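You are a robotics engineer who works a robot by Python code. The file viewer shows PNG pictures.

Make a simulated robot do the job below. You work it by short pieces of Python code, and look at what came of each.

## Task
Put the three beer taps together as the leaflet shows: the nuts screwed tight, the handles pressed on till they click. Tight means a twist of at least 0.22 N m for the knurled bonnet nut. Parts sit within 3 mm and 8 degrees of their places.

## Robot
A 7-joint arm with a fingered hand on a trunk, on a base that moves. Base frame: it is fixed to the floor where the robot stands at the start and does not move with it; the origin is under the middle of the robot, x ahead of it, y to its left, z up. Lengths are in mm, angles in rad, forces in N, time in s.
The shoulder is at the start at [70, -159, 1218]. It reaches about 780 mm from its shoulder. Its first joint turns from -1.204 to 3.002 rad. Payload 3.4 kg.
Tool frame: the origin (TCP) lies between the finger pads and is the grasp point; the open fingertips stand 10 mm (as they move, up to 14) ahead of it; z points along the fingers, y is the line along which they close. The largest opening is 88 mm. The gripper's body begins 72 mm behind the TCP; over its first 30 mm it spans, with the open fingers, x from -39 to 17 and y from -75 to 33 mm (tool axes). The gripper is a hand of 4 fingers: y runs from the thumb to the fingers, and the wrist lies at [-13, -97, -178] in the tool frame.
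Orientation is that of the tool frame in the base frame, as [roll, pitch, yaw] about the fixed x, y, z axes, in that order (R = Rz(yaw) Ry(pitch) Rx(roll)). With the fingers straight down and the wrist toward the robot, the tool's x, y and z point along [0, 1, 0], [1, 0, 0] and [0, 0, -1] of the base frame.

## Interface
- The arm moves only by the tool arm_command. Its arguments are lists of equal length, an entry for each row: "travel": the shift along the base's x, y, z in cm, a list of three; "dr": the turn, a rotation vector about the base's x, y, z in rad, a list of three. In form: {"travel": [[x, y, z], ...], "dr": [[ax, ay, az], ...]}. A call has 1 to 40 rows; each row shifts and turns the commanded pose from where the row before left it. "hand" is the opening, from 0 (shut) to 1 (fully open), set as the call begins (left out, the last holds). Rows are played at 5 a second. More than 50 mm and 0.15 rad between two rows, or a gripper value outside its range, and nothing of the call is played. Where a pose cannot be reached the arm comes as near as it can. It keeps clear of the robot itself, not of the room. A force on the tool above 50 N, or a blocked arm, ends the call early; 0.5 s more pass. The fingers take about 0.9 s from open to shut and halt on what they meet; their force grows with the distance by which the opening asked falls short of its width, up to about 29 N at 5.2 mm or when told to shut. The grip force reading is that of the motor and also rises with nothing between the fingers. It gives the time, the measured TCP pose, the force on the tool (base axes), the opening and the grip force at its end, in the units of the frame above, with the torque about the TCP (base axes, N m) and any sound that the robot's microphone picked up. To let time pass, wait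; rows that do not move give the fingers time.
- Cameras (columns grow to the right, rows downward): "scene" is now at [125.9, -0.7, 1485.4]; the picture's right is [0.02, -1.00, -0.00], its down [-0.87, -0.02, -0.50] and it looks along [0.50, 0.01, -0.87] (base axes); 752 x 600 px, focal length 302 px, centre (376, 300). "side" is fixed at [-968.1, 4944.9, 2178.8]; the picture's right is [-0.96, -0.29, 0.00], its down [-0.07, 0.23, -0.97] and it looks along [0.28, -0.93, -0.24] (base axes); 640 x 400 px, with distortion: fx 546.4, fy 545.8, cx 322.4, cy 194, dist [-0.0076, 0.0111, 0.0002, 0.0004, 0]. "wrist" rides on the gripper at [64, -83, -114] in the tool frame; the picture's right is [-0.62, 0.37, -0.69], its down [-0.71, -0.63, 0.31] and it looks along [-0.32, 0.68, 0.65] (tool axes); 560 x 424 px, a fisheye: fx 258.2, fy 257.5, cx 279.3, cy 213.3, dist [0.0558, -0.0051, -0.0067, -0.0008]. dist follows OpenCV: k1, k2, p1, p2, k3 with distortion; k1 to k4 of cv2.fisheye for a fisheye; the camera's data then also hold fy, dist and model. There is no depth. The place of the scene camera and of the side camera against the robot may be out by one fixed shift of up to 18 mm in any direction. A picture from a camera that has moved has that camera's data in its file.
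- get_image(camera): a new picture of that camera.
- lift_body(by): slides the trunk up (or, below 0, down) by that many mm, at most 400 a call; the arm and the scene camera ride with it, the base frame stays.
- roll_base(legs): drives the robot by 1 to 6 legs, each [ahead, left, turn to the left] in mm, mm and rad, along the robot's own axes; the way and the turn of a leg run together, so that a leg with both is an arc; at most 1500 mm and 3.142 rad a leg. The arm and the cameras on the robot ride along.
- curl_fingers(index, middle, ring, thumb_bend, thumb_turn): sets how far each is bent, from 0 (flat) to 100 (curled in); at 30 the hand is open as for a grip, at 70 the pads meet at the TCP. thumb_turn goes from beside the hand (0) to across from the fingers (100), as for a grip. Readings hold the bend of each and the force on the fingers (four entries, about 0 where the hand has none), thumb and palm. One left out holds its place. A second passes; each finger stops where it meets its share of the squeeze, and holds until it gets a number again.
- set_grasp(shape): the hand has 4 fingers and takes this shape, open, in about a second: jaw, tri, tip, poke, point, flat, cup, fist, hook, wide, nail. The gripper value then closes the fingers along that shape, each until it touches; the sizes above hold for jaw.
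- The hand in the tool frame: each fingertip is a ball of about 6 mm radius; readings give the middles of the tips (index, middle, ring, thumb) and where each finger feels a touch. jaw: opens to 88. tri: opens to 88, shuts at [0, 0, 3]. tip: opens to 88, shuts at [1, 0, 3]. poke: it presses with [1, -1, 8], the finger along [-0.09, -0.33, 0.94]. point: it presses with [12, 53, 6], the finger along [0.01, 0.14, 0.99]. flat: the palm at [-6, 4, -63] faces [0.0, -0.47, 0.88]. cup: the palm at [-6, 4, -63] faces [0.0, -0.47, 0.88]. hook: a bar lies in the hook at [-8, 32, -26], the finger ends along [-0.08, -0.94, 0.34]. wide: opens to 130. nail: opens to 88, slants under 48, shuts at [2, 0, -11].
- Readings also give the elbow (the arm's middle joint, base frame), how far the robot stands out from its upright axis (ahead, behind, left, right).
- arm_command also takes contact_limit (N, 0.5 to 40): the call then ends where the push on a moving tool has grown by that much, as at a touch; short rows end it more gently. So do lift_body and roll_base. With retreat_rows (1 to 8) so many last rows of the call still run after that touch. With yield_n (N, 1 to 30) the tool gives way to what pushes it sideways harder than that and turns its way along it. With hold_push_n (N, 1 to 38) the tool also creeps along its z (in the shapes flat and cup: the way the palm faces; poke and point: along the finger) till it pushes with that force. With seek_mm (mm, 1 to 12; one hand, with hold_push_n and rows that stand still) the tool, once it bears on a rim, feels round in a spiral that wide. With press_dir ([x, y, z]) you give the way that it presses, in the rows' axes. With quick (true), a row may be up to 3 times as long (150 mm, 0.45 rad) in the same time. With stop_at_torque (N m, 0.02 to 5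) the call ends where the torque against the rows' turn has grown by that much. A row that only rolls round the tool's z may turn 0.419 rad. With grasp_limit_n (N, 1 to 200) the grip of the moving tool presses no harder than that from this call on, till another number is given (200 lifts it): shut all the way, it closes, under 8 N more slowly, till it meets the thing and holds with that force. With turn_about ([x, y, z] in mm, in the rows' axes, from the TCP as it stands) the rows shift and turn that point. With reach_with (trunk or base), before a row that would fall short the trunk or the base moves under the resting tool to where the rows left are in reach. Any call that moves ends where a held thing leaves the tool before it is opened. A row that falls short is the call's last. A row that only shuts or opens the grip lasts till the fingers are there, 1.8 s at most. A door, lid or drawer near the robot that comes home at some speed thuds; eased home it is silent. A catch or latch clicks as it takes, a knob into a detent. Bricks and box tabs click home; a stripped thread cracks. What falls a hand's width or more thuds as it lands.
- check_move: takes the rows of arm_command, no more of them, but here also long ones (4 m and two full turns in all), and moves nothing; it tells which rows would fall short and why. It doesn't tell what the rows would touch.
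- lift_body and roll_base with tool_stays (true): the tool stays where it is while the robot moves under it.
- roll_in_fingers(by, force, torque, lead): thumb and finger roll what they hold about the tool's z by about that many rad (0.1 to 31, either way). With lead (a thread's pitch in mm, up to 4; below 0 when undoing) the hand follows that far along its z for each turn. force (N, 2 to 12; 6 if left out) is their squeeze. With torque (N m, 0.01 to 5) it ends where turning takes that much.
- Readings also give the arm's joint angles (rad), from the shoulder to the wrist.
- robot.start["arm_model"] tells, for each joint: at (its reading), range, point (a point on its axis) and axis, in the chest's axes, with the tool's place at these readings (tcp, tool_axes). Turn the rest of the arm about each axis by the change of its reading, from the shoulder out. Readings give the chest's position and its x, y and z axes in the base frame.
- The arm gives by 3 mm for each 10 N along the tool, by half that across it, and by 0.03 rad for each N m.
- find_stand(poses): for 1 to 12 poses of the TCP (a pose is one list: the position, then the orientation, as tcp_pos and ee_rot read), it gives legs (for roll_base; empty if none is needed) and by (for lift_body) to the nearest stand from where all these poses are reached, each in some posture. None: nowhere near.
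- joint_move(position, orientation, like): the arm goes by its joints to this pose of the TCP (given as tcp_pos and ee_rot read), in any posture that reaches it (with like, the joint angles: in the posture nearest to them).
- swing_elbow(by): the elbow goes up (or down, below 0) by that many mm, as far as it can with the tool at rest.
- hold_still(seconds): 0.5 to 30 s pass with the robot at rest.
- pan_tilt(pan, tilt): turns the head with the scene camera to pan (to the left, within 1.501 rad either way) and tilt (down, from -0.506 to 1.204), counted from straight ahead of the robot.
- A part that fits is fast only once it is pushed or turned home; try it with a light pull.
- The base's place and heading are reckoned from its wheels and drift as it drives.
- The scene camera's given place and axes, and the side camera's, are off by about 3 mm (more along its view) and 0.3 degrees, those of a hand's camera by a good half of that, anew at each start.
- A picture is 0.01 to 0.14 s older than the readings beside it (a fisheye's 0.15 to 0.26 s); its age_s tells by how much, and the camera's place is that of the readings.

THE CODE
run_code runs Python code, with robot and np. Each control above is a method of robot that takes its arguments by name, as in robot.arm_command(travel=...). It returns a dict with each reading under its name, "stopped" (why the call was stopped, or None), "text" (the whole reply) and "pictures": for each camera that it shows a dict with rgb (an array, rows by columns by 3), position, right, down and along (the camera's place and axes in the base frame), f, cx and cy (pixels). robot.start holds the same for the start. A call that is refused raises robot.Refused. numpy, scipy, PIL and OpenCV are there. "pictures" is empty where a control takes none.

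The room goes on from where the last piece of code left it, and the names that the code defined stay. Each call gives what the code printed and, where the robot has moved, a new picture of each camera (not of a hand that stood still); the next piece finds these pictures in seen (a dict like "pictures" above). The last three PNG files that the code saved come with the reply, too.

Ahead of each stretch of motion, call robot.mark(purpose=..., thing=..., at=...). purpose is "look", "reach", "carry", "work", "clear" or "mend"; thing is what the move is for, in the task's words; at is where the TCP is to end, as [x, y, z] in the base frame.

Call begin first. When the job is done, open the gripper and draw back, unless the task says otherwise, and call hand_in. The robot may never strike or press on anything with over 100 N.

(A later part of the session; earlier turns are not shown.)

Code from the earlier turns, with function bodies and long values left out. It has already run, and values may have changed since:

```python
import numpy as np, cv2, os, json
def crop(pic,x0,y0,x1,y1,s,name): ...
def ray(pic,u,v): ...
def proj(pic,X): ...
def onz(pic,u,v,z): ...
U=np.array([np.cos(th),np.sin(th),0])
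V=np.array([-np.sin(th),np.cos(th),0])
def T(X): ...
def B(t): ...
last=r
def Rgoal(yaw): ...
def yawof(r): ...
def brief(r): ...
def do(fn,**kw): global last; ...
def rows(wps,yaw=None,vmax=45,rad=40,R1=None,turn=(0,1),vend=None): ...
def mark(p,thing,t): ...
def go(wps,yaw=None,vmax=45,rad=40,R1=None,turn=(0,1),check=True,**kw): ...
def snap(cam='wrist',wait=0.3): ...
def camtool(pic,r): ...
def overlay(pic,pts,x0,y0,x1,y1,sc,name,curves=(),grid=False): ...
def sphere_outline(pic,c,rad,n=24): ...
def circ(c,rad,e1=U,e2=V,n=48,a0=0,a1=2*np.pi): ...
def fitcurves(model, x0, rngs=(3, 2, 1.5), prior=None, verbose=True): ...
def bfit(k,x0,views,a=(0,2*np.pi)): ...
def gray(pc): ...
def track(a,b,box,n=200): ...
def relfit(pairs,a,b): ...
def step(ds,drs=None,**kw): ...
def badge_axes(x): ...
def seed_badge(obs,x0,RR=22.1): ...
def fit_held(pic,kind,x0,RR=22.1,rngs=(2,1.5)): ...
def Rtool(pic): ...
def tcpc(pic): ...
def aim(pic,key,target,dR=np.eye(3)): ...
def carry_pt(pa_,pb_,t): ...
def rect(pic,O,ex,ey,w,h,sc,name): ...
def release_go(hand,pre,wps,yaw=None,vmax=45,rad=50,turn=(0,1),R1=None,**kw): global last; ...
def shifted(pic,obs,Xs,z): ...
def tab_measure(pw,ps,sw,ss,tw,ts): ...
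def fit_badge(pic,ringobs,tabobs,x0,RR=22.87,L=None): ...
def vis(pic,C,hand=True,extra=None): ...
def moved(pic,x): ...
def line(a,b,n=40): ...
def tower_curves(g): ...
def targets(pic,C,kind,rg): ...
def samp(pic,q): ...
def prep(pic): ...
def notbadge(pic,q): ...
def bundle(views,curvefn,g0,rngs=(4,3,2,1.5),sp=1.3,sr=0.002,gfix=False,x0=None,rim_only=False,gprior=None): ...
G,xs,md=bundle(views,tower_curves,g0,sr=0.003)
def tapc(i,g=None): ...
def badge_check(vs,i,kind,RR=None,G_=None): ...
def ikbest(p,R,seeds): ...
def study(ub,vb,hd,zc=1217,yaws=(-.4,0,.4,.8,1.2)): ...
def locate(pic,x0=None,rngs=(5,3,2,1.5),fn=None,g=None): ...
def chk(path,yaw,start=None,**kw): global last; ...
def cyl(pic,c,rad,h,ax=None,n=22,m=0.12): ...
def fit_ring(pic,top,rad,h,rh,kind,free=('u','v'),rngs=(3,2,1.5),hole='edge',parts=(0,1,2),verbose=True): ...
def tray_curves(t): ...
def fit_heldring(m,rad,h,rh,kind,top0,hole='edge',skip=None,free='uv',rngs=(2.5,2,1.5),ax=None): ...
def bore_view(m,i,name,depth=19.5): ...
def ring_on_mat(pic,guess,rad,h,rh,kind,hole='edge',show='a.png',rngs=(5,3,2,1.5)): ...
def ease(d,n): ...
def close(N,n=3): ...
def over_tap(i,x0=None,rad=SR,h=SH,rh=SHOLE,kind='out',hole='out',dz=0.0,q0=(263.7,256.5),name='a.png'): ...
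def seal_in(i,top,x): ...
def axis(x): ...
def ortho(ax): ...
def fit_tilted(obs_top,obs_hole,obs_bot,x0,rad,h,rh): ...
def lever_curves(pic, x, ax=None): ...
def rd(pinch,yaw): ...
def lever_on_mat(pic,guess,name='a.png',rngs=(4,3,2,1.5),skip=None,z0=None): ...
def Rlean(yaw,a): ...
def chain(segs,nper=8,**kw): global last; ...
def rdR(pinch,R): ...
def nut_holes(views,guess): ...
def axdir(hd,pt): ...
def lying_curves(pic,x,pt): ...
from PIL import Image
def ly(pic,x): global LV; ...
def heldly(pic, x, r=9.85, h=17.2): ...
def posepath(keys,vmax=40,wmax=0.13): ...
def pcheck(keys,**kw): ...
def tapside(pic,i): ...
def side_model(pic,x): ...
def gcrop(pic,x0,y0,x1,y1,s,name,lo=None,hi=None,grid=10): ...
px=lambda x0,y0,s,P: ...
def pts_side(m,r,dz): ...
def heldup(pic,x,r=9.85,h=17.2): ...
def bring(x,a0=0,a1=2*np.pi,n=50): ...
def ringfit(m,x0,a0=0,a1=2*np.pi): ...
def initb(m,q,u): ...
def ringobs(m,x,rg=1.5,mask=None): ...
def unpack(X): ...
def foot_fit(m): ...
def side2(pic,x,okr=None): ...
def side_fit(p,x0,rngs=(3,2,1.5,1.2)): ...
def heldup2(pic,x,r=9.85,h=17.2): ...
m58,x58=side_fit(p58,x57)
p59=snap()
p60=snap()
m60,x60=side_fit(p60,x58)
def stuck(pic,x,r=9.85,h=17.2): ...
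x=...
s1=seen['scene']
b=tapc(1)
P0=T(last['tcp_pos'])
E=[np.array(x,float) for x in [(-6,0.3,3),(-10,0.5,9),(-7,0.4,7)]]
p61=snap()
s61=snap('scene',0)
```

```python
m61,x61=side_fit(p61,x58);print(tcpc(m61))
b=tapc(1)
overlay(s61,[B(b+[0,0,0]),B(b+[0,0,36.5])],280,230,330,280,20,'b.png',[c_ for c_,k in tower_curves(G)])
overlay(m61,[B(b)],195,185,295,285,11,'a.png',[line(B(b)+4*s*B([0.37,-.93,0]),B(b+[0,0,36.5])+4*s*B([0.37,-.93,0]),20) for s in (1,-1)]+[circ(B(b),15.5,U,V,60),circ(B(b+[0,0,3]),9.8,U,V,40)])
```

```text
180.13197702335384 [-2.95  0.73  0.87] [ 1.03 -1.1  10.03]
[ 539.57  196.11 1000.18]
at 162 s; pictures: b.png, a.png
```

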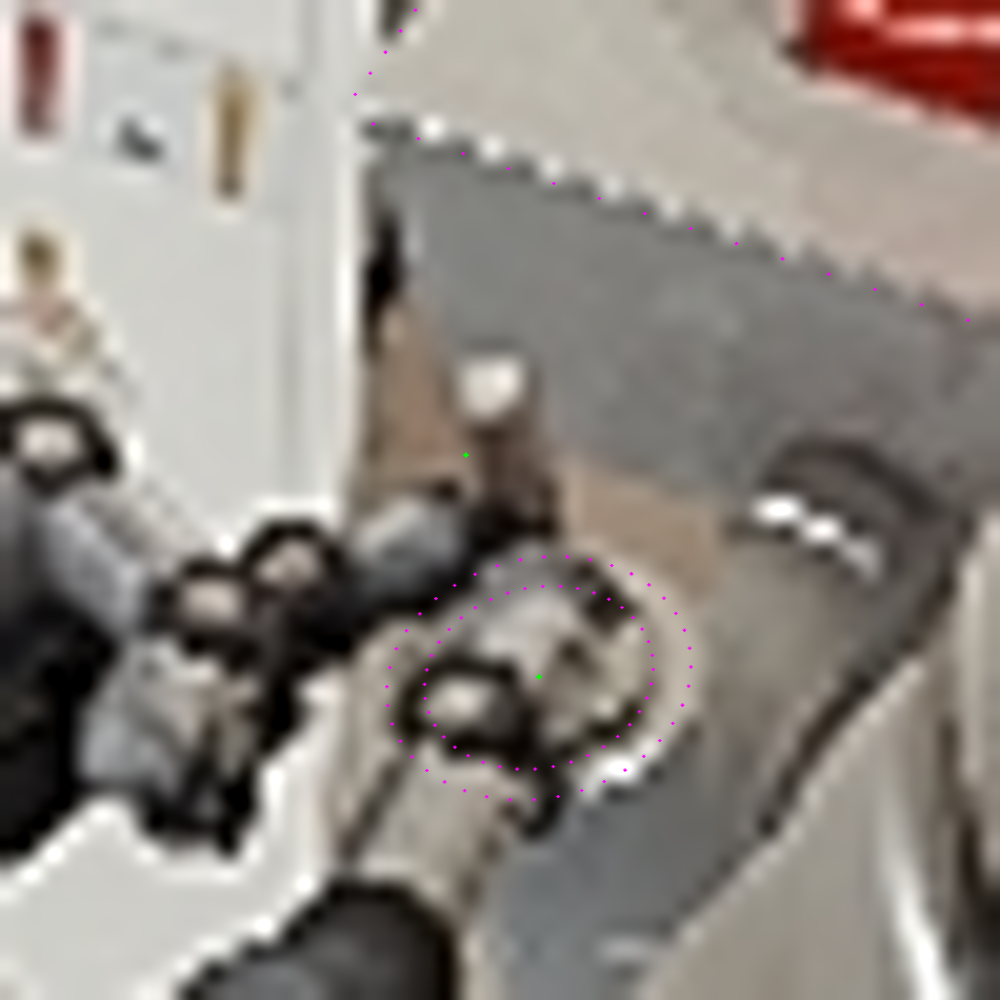

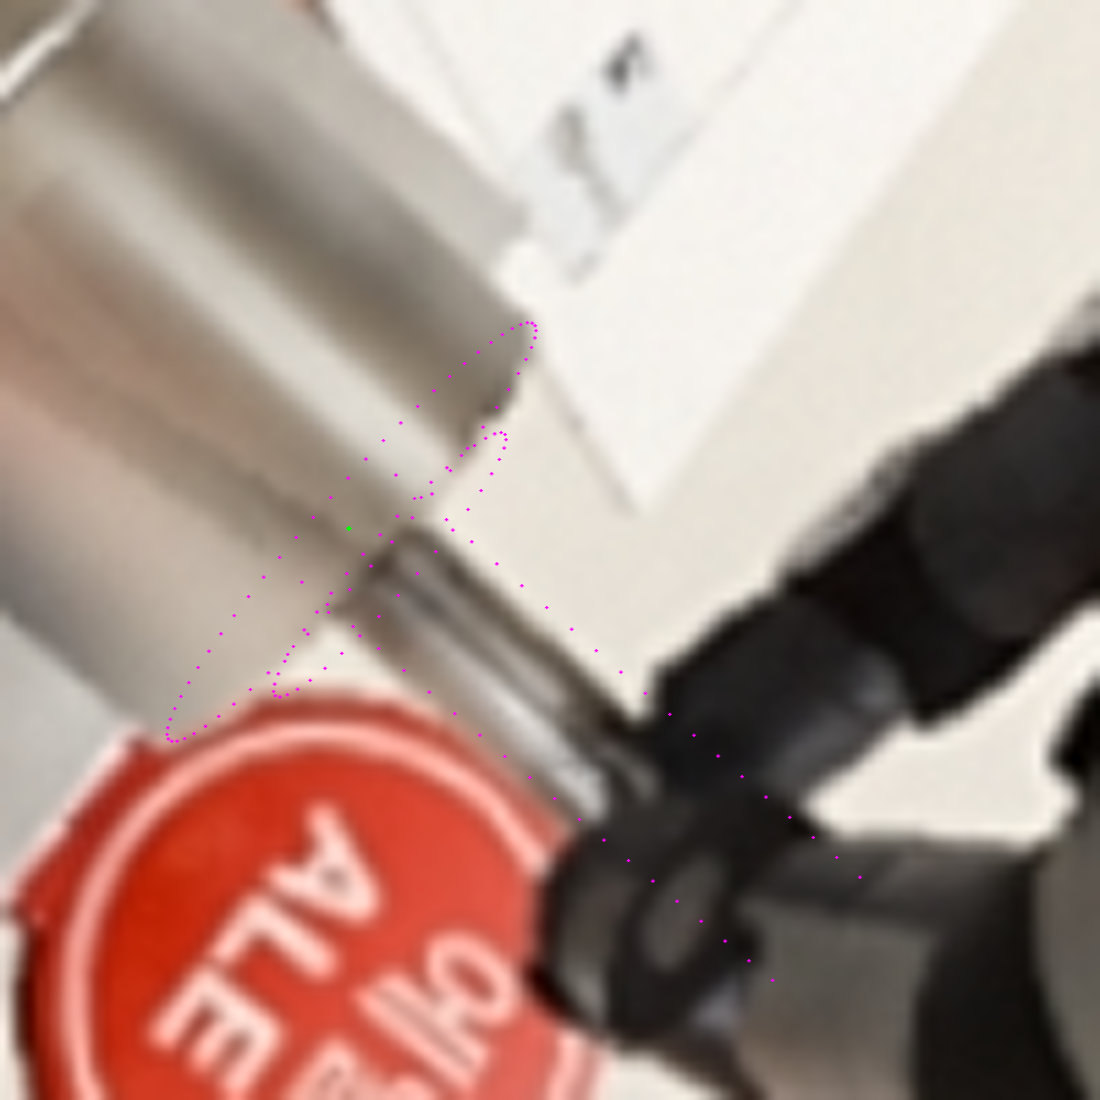

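```python
keys=[((520,172,1026),1.3,-72),((518,60,1058),1.0,-40),((562,-105,1040),0.6,-10),((700,-235,975),0.35,0),((826,-296,888),0.3,0)]
tr,dr,PP=pcheck(keys,vmax=45,wmax=0.14);print(PP.round(0).tolist())
mark('reach','lever 3',keys[-1][0])
do('arm_command',travel=tr,dr=dr)
do('set_grasp',shape='tri');print(last['fingertips'],last['bend'])
p62=snap();s62=snap('scene',0)
Image.fromarray(p62['rgb']).resize((1120,848),Image.LANCZOS).save('a.png')
overlay(s62,[B(tapc(1)+[0,0,0]),B(tapc(1)+[0,0,36.5])],280,230,330,280,20,'b.png',[c_ for c_,k in tower_curves(G)])
```

```text
21 every row is in reach
fingertips at the last pose, as now bent (base frame): [[880.0, -37.0, 885.0], [877.0, -49.0, 928.0], [883.0, -62.0, 934.0], [869.0, -46.0, 886.0]]
[[541.0, 194.0, 1000.0], [534.0, 187.0, 1008.0], [522.0, 175.0, 1023.0], [512.0, 156.0, 1038.0], [509.0, 134.0, 1049.0], [511.0, 110.0, 1054.0], [514.0, 83.0, 1057.0], [519.0, 54.0, 1058.0], [523.0, 24.0, 1057.0], [528.0, -8.0, 1056.0], [536.0, -43.0, 1052.0], [549.0, -80.0, 1046.0], [570.0, -118.0, 1037.0], [596.0, -151.0, 1025.0], [626.0, -181.0, 1012.0], [658.0, -207.0, 997.0], [692.0, -230.0, 980.0], [725.0, -250.0, 960.0], [759.0, -267.0, 937.0], [793.0, -282.0, 913.0], [815.0, -291.0, 896.0], [826.0, -296.0, 888.0]]
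t167.4 T [ 824.65 -295.1   888.5 ] yaw 0.303 tilt [0.003, 0.001] F [0.69 0.21 0.  ] M [0.0, 0.0, -0.03] open 2.9 grip 0.0 [0.0, 0.0, 0.1, 0.1, 0.0, 0.1] stop: None
   | joints allow a turn about the tool's z of: [0.0, 0.0]
t168.3 T [ 824.5  -295.26  888.4 ] yaw 0.304 tilt [0.004, -0.001] F [-0.34  0.94 -0.3 ] M [0.01, 0.02, -0.03] open 84.2 grip 0.1 [0.0, 0.0, 0.1, 0.0, 0.0, 0.0] stop: None
[[7.0, 47.3, 2.4], [-6.8, 48.1, 3.8], [-20.7, -5.2, -46.5], [-0.3, -47.5, 1.7]] [32.0, 32.0, 95.0, 32.0, 98.0]
at 168 s; pictures: scene, wrist, side, a.png, b.png
```

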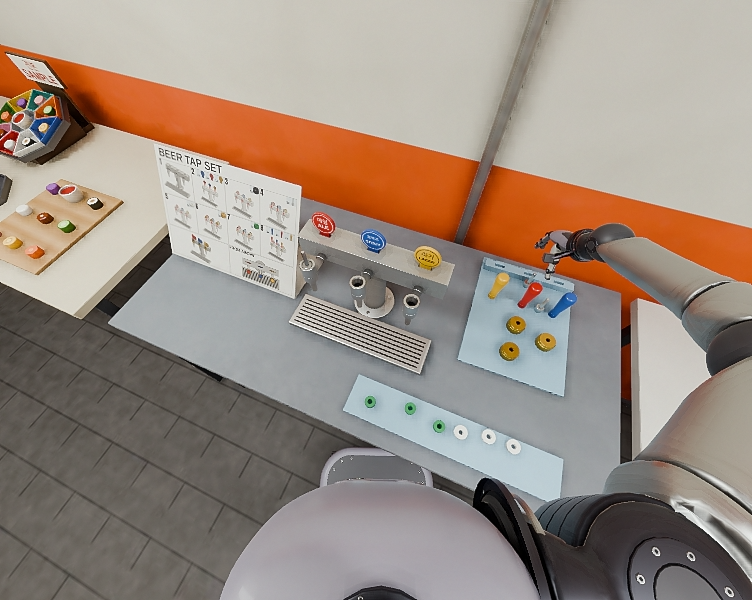

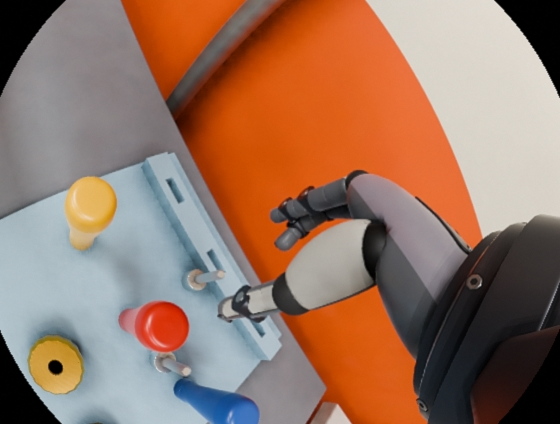

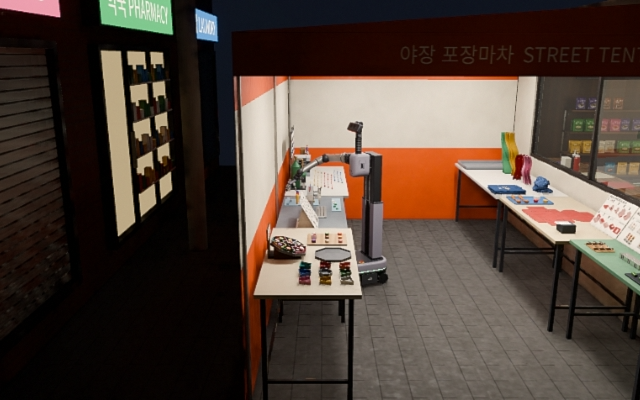

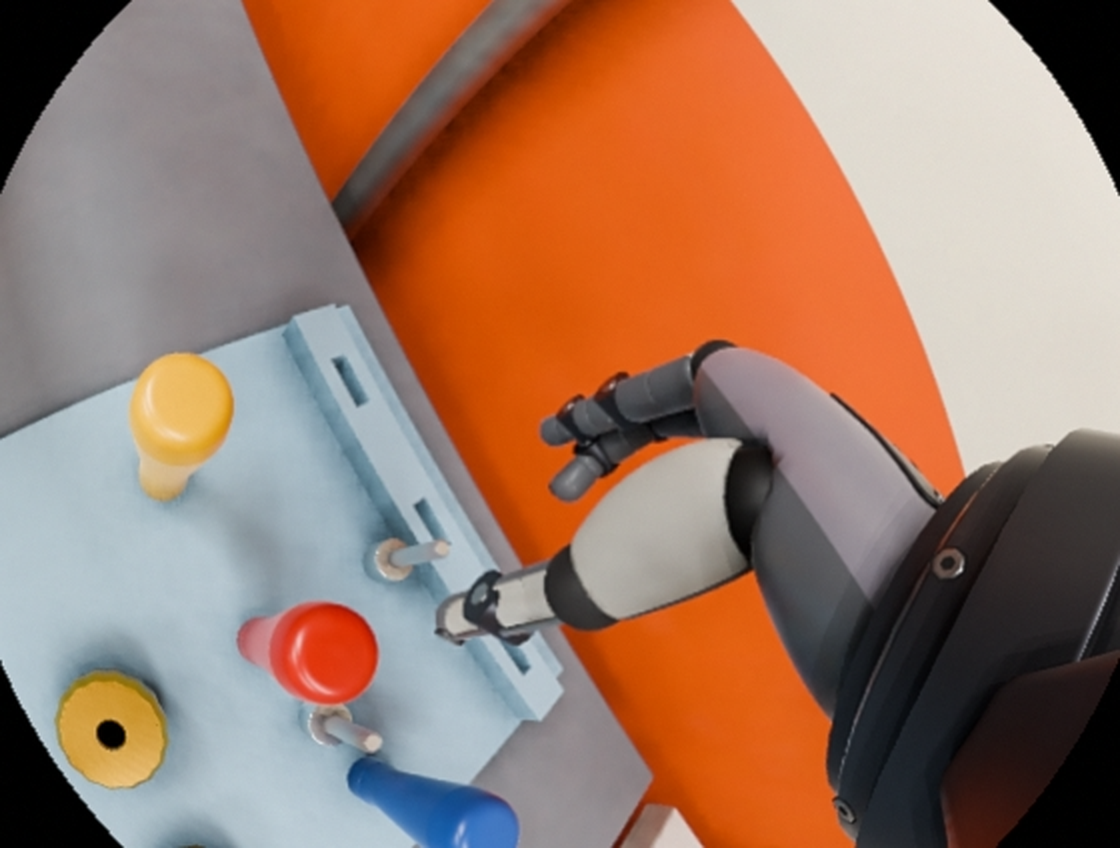

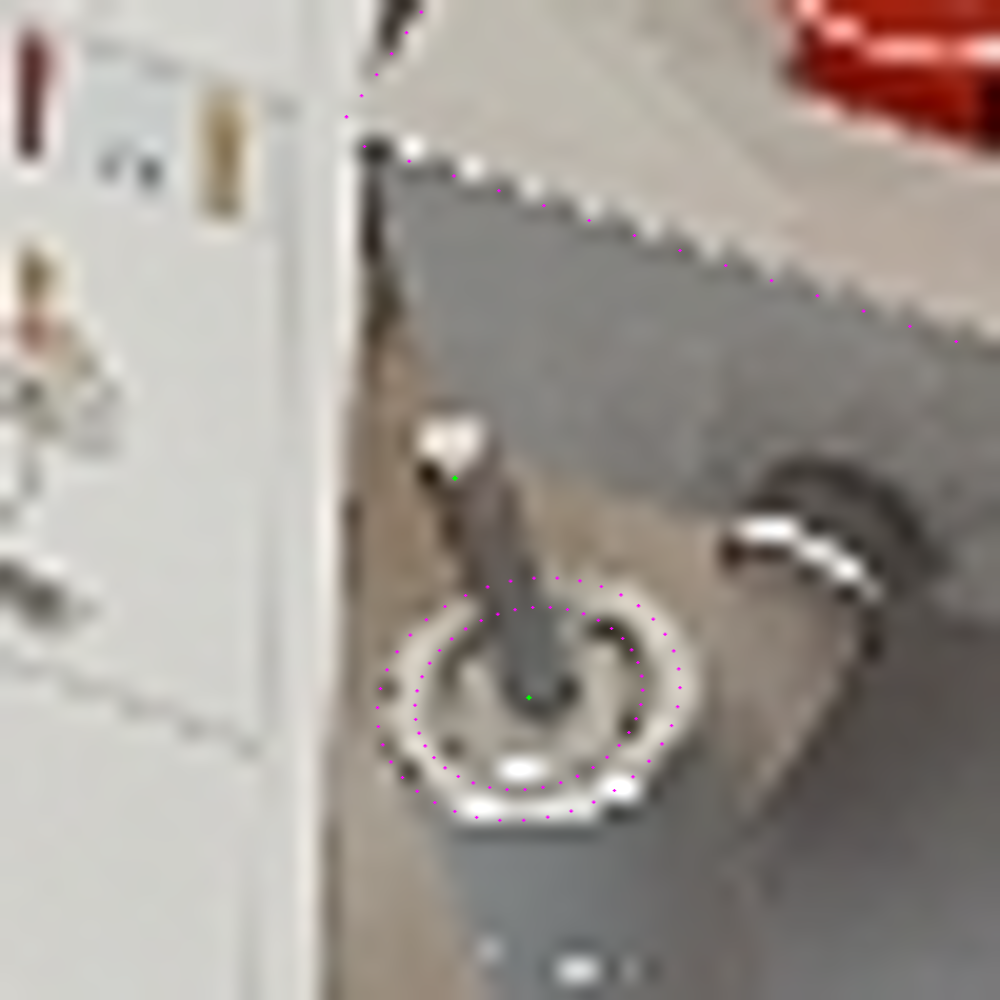

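```python
print(last['joint angles'],T(last['elbow']),tcpc(p62),T(p62['position']))
print([ (j['range']) for j in robot.start['arm_model']['joints']] if 'joints' in robot.start['arm_model'] else robot.start['arm_model'])
crop(p62,170,250,240,310,16,'a.png');crop(p62,110,290,270,424,7,'b.png');crop(p62,50,165,130,260,11,'c.png')
```

```text
[1.477, 1.04, 1.155, 1.105, -1.491, -0.463, 0.161] [ 477.47 -406.67 1193.4 ] [ 824.97 -294.42  885.75] [ 724.23 -258.96 1002.5 ]
{'at': [2.69252, 0.23318, -1.17408, 1.74934, -2.00346, 1.03062, 1.37375], 'range': [[-1.15192, 2.96706], [-0.40143, 2.56563], [-2.56563, 2.56563], [0.03491, 2.51327], [-2.86234, 2.86234], [-2.00713, 2.00713], [-3.00197, 3.00197]], 'point': [[69.8, -90.2, 0.4], [69.8, -156.9, 0.5], [105.2, -176.1, 74.1], [195.2, -246.7, 235.6], [224.8, -336.6, 210.9], [260.0, -504.1, 109.9], [293.1, -504.3, 66.0]], 'axis': [[0.0, -1.0, 0.0016], [0.9009, -0.0007, -0.4339], [0.4222, -0.2296, 0.8769], [0.8697, 0.3755, -0.3204], [0.1767, -0.8429, -0.5082], [0.7831, -0.1925, 0.5914], [0.6023, -0.0026, -0.7983]], 'slides': [False, False, False, False, False, False, False], 'tcp': [356.9, -492.1, -67.9], 'tool_axes': [[-0.0011, 1.0, -0.0041], [1.0, 0.0011, 0.0006], [0.0006, -0.0041, -1.0]]}
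at 168 s; pictures: a.png, b.png, c.png
```

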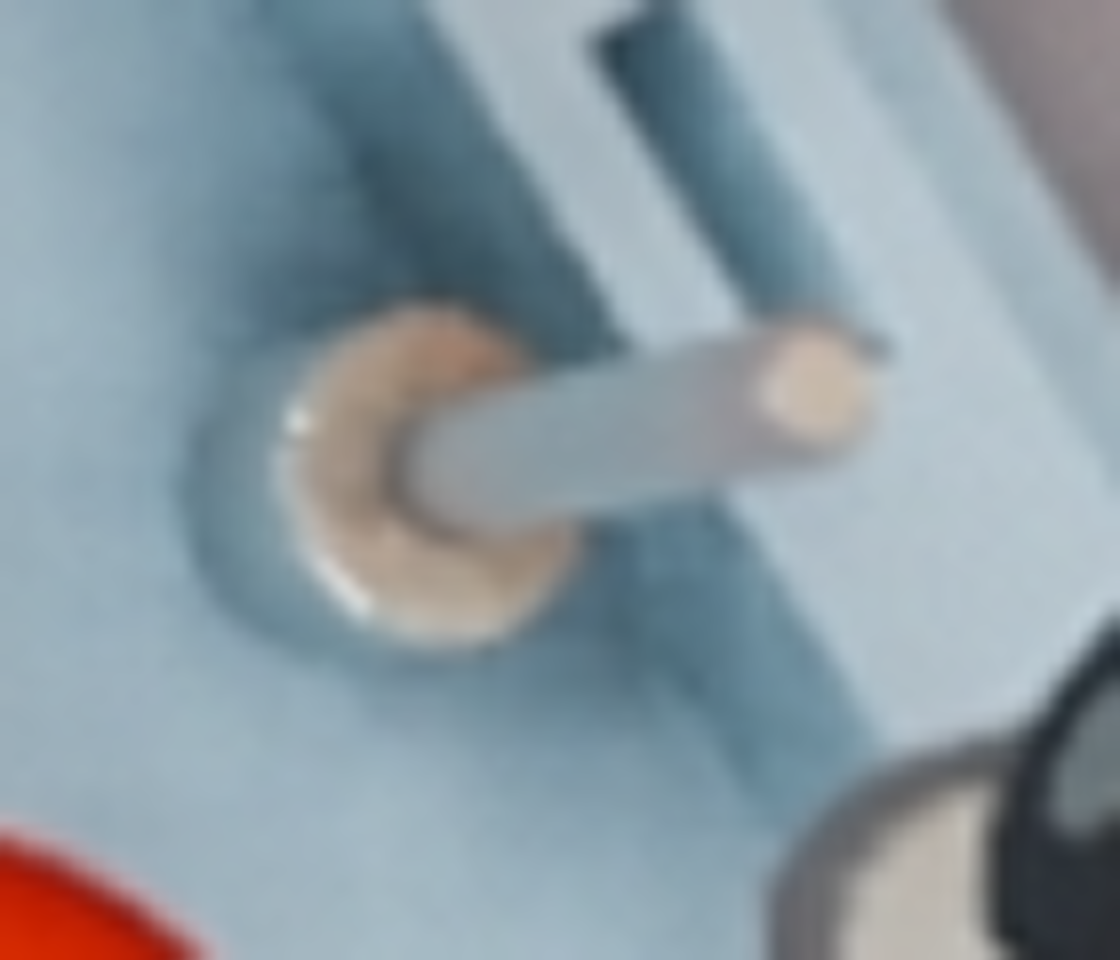

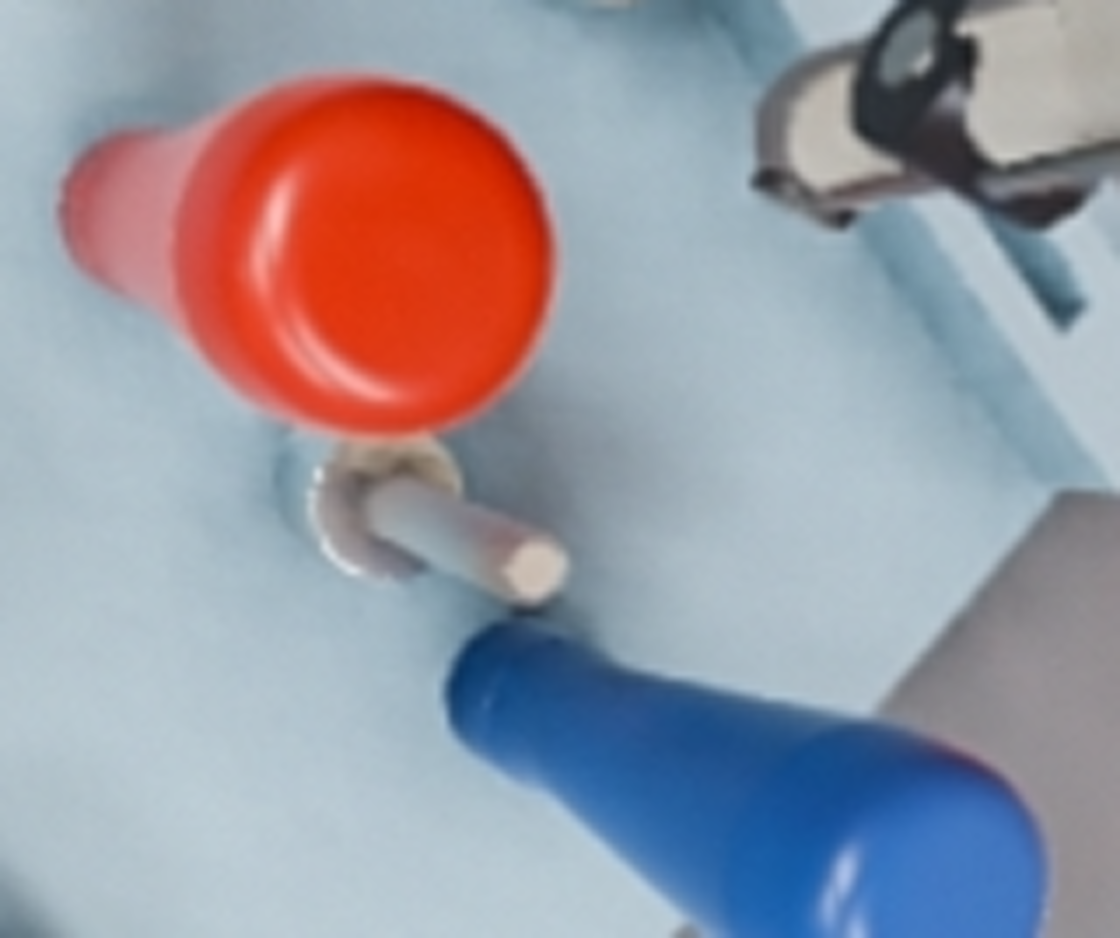

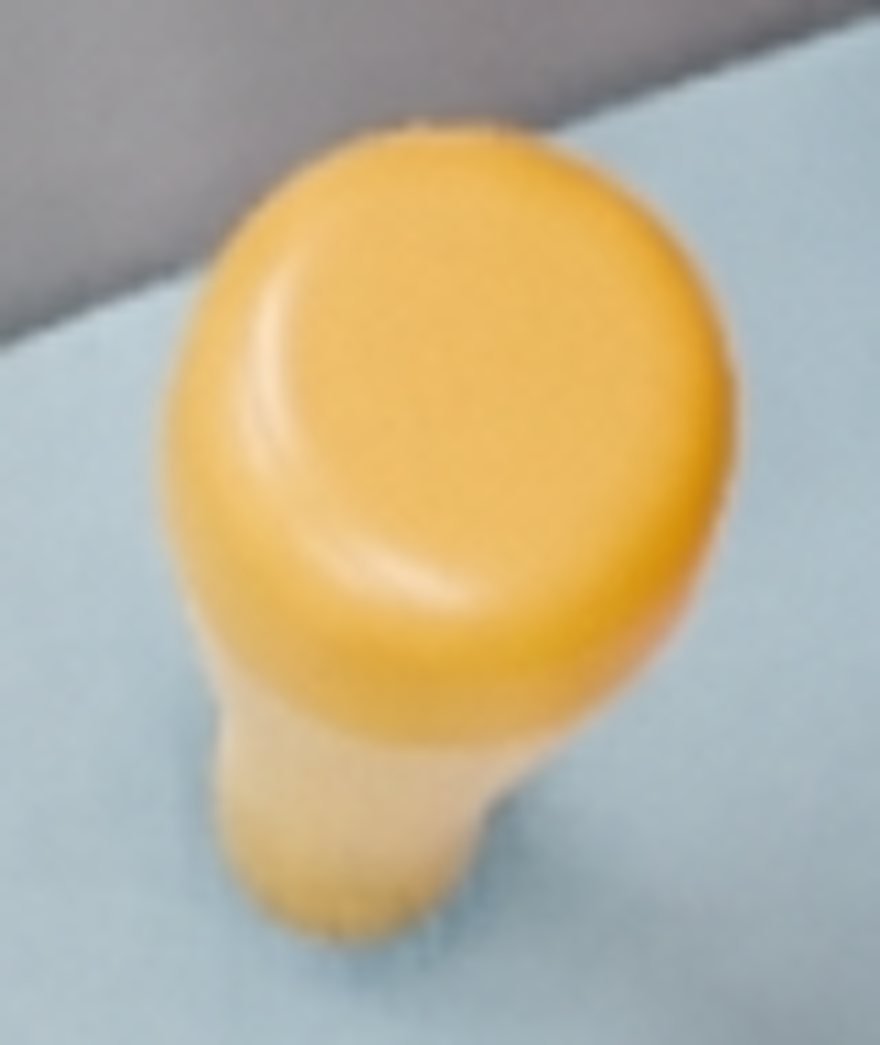

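```python
zm=766.0
def vert(pic,qb,zb,qt):
    b=T(onz(pic,*qb,zb));o,d=ray(pic,*qt);o=T(o);d=T(d);t=((b[:2]-o[:2])@d[:2])/(d[:2]@d[:2]);tp=o+t*d;return b,tp
print('lever3',vert(p62,px(170,250,16,(437,475)),zm+17.2,px(170,250,16,(815,385))))
print('lever2',vert(p62,px(110,290,7,(388,503)),zm+17.2,px(110,290,7,(533,570))))
print('red',vert(p62,px(110,290,7,(128,208)),zm,px(110,290,7,(400,255))))
print('blue',vert(p62,px(110,290,7,(512,690)),zm,px(110,290,7,(945,915))))
print('yellow',vert(p62,px(50,165,11,(345,825)),zm,px(50,165,11,(470,360))))
prep(p62)
x=fitcurves(lambda x:[(p62,C,'edge') for C in lever_curves(p62,[x[0],x[1],zm,x[2],x[3],x[4],x[5]])],np.r_[832,-298,9.85,17.2,4,58],rngs=(3,2,1.5,1))
overlay(p62,[],170,250,240,310,16,'a.png',lever_curves(p62,[x[0],x[1],zm,*x[2:]]));L3=x
for yw in (0.3,0.15,0.0):
    tr,dr,PP=pcheck([((831,-298,850),yw,0),((832,-299,820),yw,0)],vmax=25)
```

```text
lever3 (array([ 830.27, -299.51,  783.2 ]), array([ 830.27, -299.52,  825.22]))
lever2 (array([ 761.73, -338.89,  783.2 ]), array([ 761.66, -338.93,  825.28]))
red (array([ 760.45, -295.1 ,  766.  ]), array([ 760.46, -295.09,  864.11]))
blue (array([ 761.12, -376.23,  766.  ]), array([ 760.44, -376.44,  861.54]))
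yellow (array([ 760.64, -217.49,  766.  ]), array([ 760.55, -217.42,  864.76]))
fit [ 831.3  -300.02   10.05   14.56    4.01   57.07] med px 0.10
5 every row is in reach
fingertips at the last pose, as now bent (base frame): [[919.0, -11.0, 817.0], [928.0, -22.0, 816.0], [891.0, -63.0, 866.0], [845.0, -70.0, 818.0]]
5 every row is in reach
fingertips at the last pose, as now bent (base frame): [[924.0, -16.0, 817.0], [931.0, -29.0, 816.0], [888.0, -64.0, 866.0], [841.0, -64.0, 818.0]]
6 every row is in reach
fingertips at the last pose, as now bent (base frame): [[927.0, -23.0, 816.0], [932.0, -36.0, 816.0], [885.0, -65.0, 866.0], [838.0, -57.0, 818.0]]
at 168 s; pictures: scene, wrist, side, a.png
```

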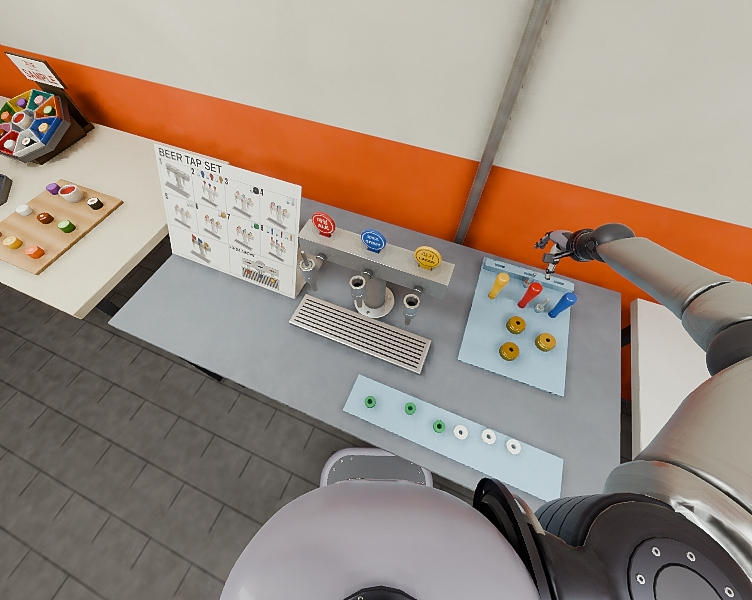

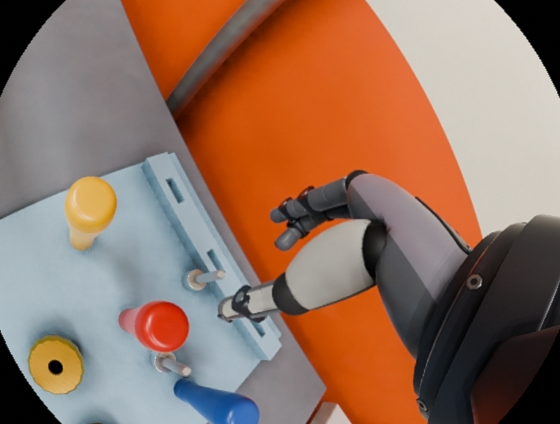

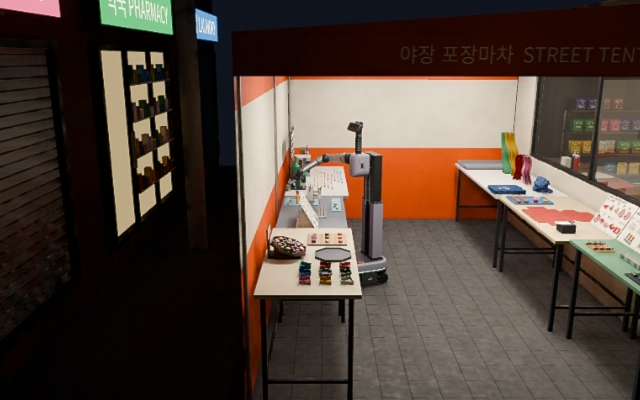

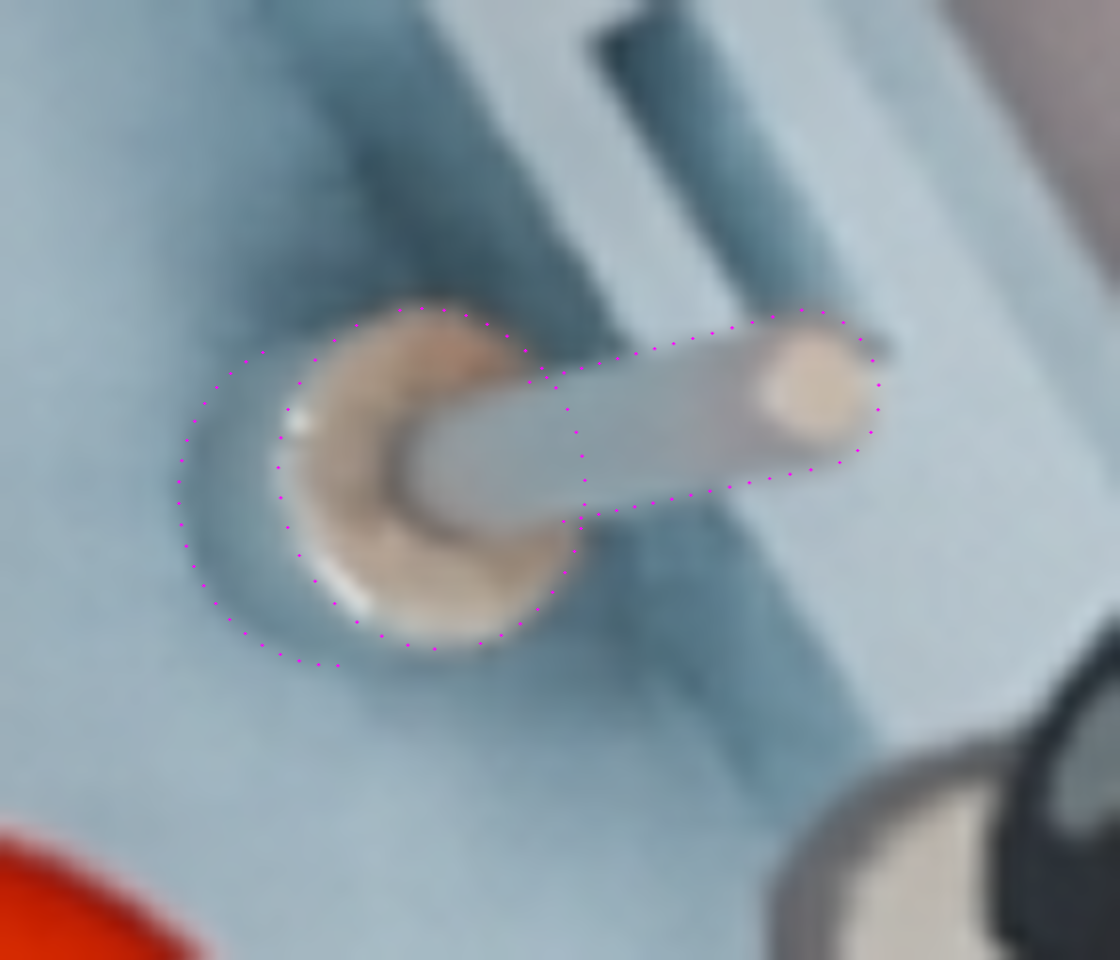

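```python
LV=[9.85,17.2,4,59]
Rt=Rtool(p62);tgt=np.array([830.3,-299.5,818.4])-1.2*T(Rt[:,1]);d=tgt-tcpc(p62);print(d)
P0=T(last['tcp_pos']);mark('reach','lever 3',P0+d)
go([P0+[d[0]*0.8,d[1]*0.8,-30],P0+[d[0],d[1],-45],P0+d],vmax=18,rad=15,hand=0.3,grasp_limit_n=3)
p63=snap();prep(p63);print(last['fingertips'],tcpc(p63))
crop(p63,200,215,320,320,9,'b.png')
overlay(p63,[B(tcpc(p63)+[0,0,-3.4])],200,215,320,320,9,'a.png',lever_curves(p63,[830.3,-299.5,zm,*LV]))
```

```text
[  4.19  -5.44 -67.36]
t170.1 T [ 830.05 -301.04  820.3 ] yaw 0.305 tilt [-0.008, -0.0] F [ 0.28  0.23 -1.7 ] M [0.0, 0.02, -0.02] open 26.6 grip 0.1 [0.1, 0.0, 0.0, 0.0, 0.0, 0.0] stop: None
   | joints allow a turn about the tool's z of: [0.0, 0.0]
[[7.0, 19.5, 2.7], [-8.0, 19.3, 2.8], [-21.8, -5.6, -46.7], [0.0, -19.3, 3.6]] [ 830.09 -301.51  816.86]
at 170 s; pictures: scene, wrist, side, b.png, a.png
```

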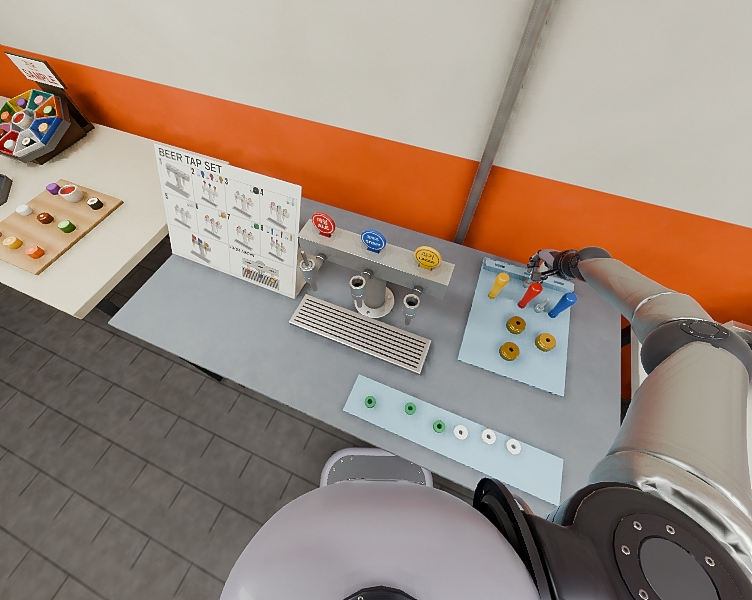

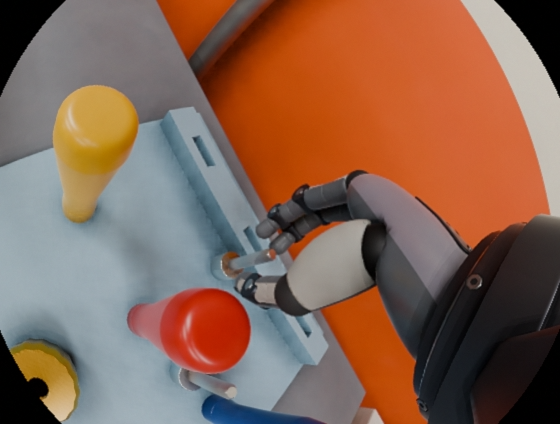

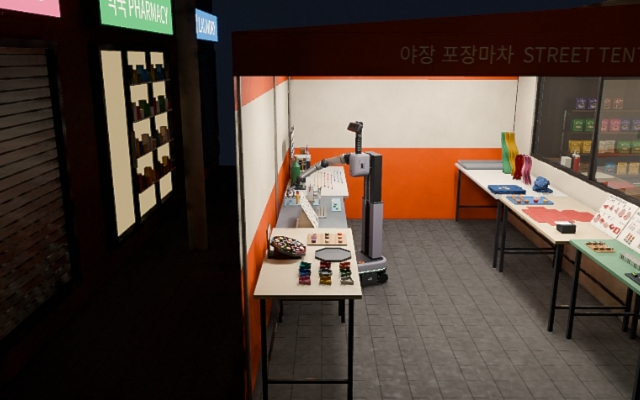

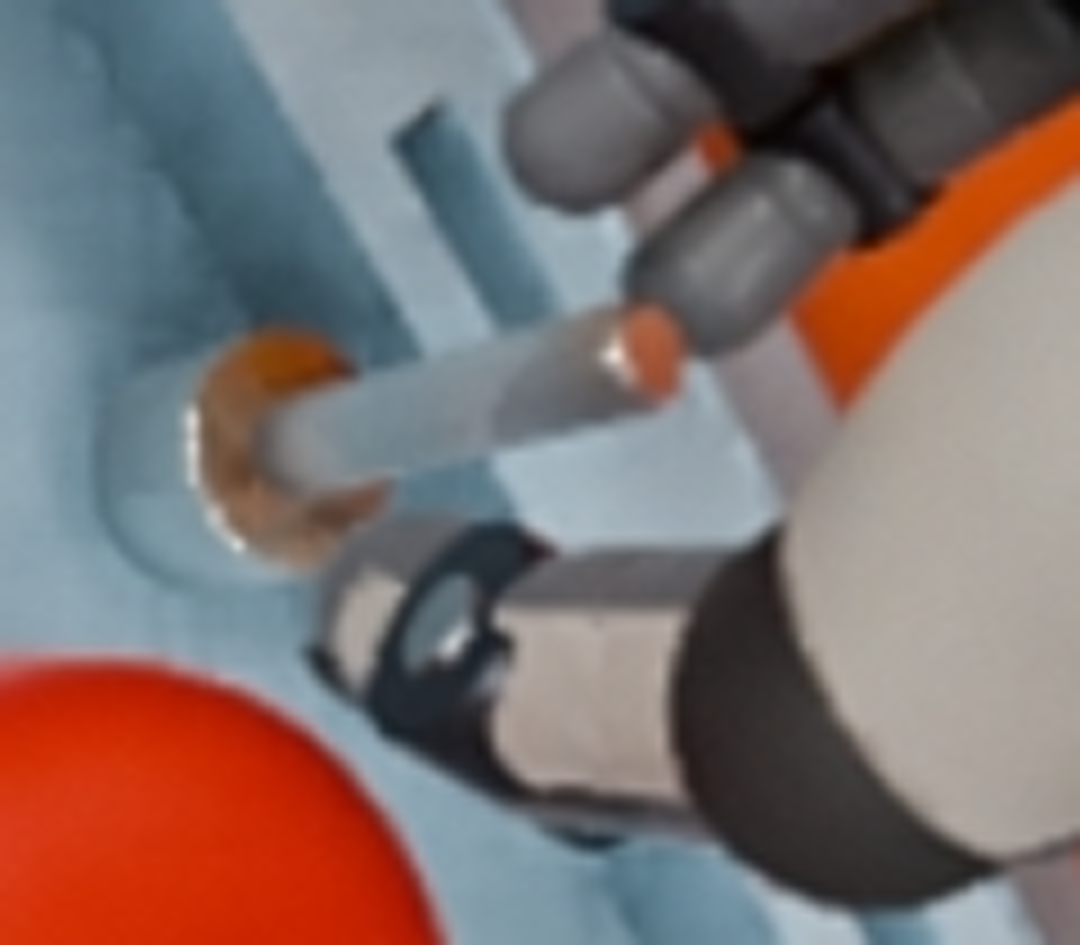

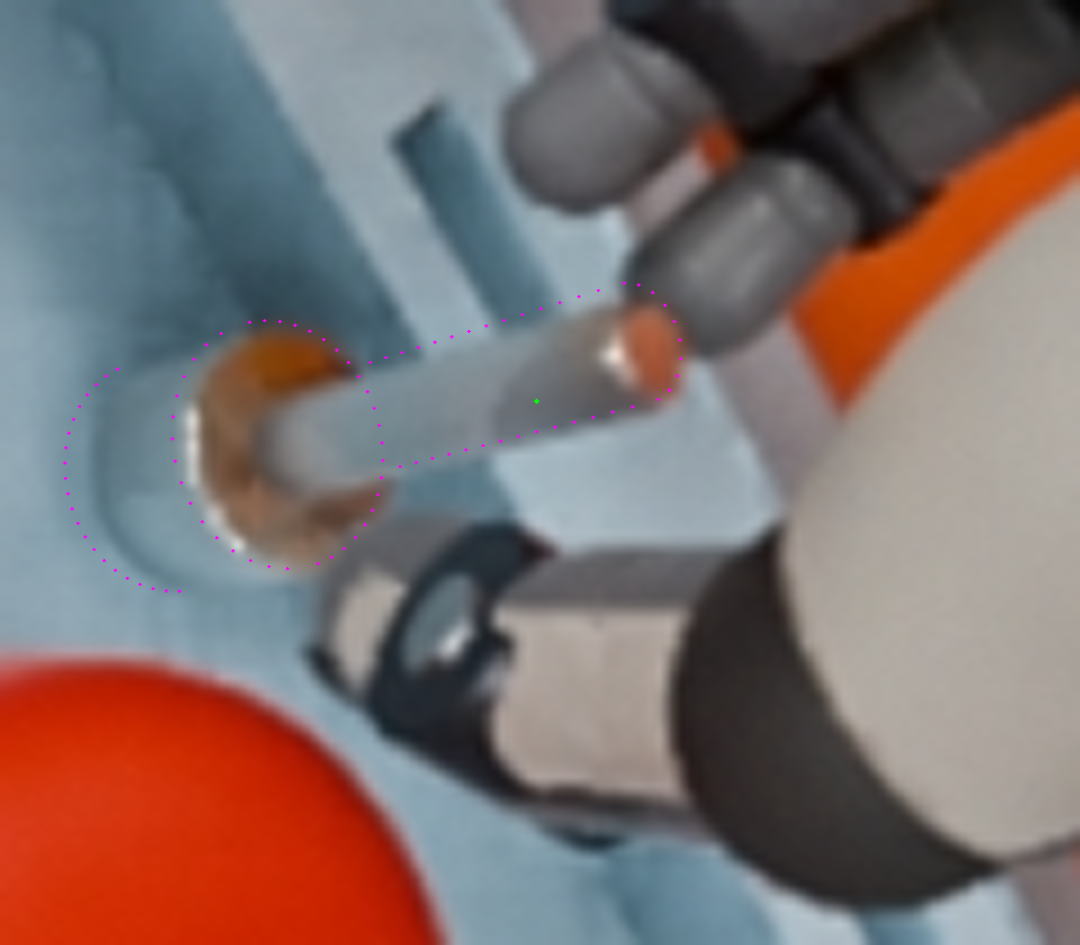

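```python
def tri2(pa,qa,pb,qb):
    A=np.zeros((3,3));b_=np.zeros(3)
    for p,q in ((pa,qa),(pb,qb)):
        o,d=ray(p,*q);M=np.eye(3)-np.outer(d,d);A+=M;b_+=M@o
    X=np.linalg.solve(A,b_);return T(X),[np.round(proj(p,X)-q,1) for p,q in ((pa,qa),(pb,qb))]
print(tri2(p62,px(170,250,16,(815,385)),p63,px(200,215,9,(648,353))))
print(tri2(p62,px(170,250,16,(437,475)),p63,px(200,215,9,(292,450))))
for z in (781.2,783.2,785.2,787.2):
    b,tp=vert(p63,px(200,215,9,(292,450)),z,px(200,215,9,(648,353)));print(z,b,tp,'rel',Rtool(p63).T@B(tp-tcpc(p63)))
```

```text
(array([ 829.16, -299.58,  826.9 ]), [array([0.2, 0.5]), array([-0.3, -0.7])])
(array([ 828.03, -299.09,  787.66]), [array([0.2, 0.4]), array([-0.2, -0.6])])
781.2 [ 832.24 -300.96  781.2 ] [ 832.19 -301.09  823.49] rel [-0.22  2.07 -6.65]
783.2 [ 830.91 -300.51  783.2 ] [ 830.87 -300.64  824.94] rel [ 0.62  0.93 -8.08]
785.2 [ 829.59 -300.05  785.2 ] [ 829.54 -300.18  826.38] rel [ 1.45 -0.21 -9.52]
787.2 [ 828.26 -299.6   787.2 ] [ 828.22 -299.73  827.83] rel [  2.28  -1.35 -10.96]
at 170 s; pictures: none, as the robot has not moved
```

```python
mark('reach','lever 3',T(last['tcp_pos']))
close(3)
p64=snap();crop(p64,200,215,320,320,9,'b.png')
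```

```text
t172.0 T [ 830.12 -301.16  820.  ] yaw 0.304 tilt [-0.007, -0.002] F [-0.71 -0.62  0.7 ] M [0.01, -0.03, -0.01] open 0.3 grip 3.1 [2.4, 2.2, 0.0, 0.0, 1.4, 0.1] stop: None
   | mean force: [-0.04, 0.1, 0.04]
   | touch: [[4.8, 3.5, 3.1], [-1.7, 5.3, 1.5], -, [-0.8, 1.0, 1.7]]
   | joints allow a turn about the tool's z of: [0.0, 0.0]
   tips [[7.2, 2.2, 3.2], [-8.9, 1.7, 3.4], [-21.2, -6.4, -49.8], [-0.4, -4.7, 2.1]]
at 172 s; pictures: scene, wrist, side, b.png
```

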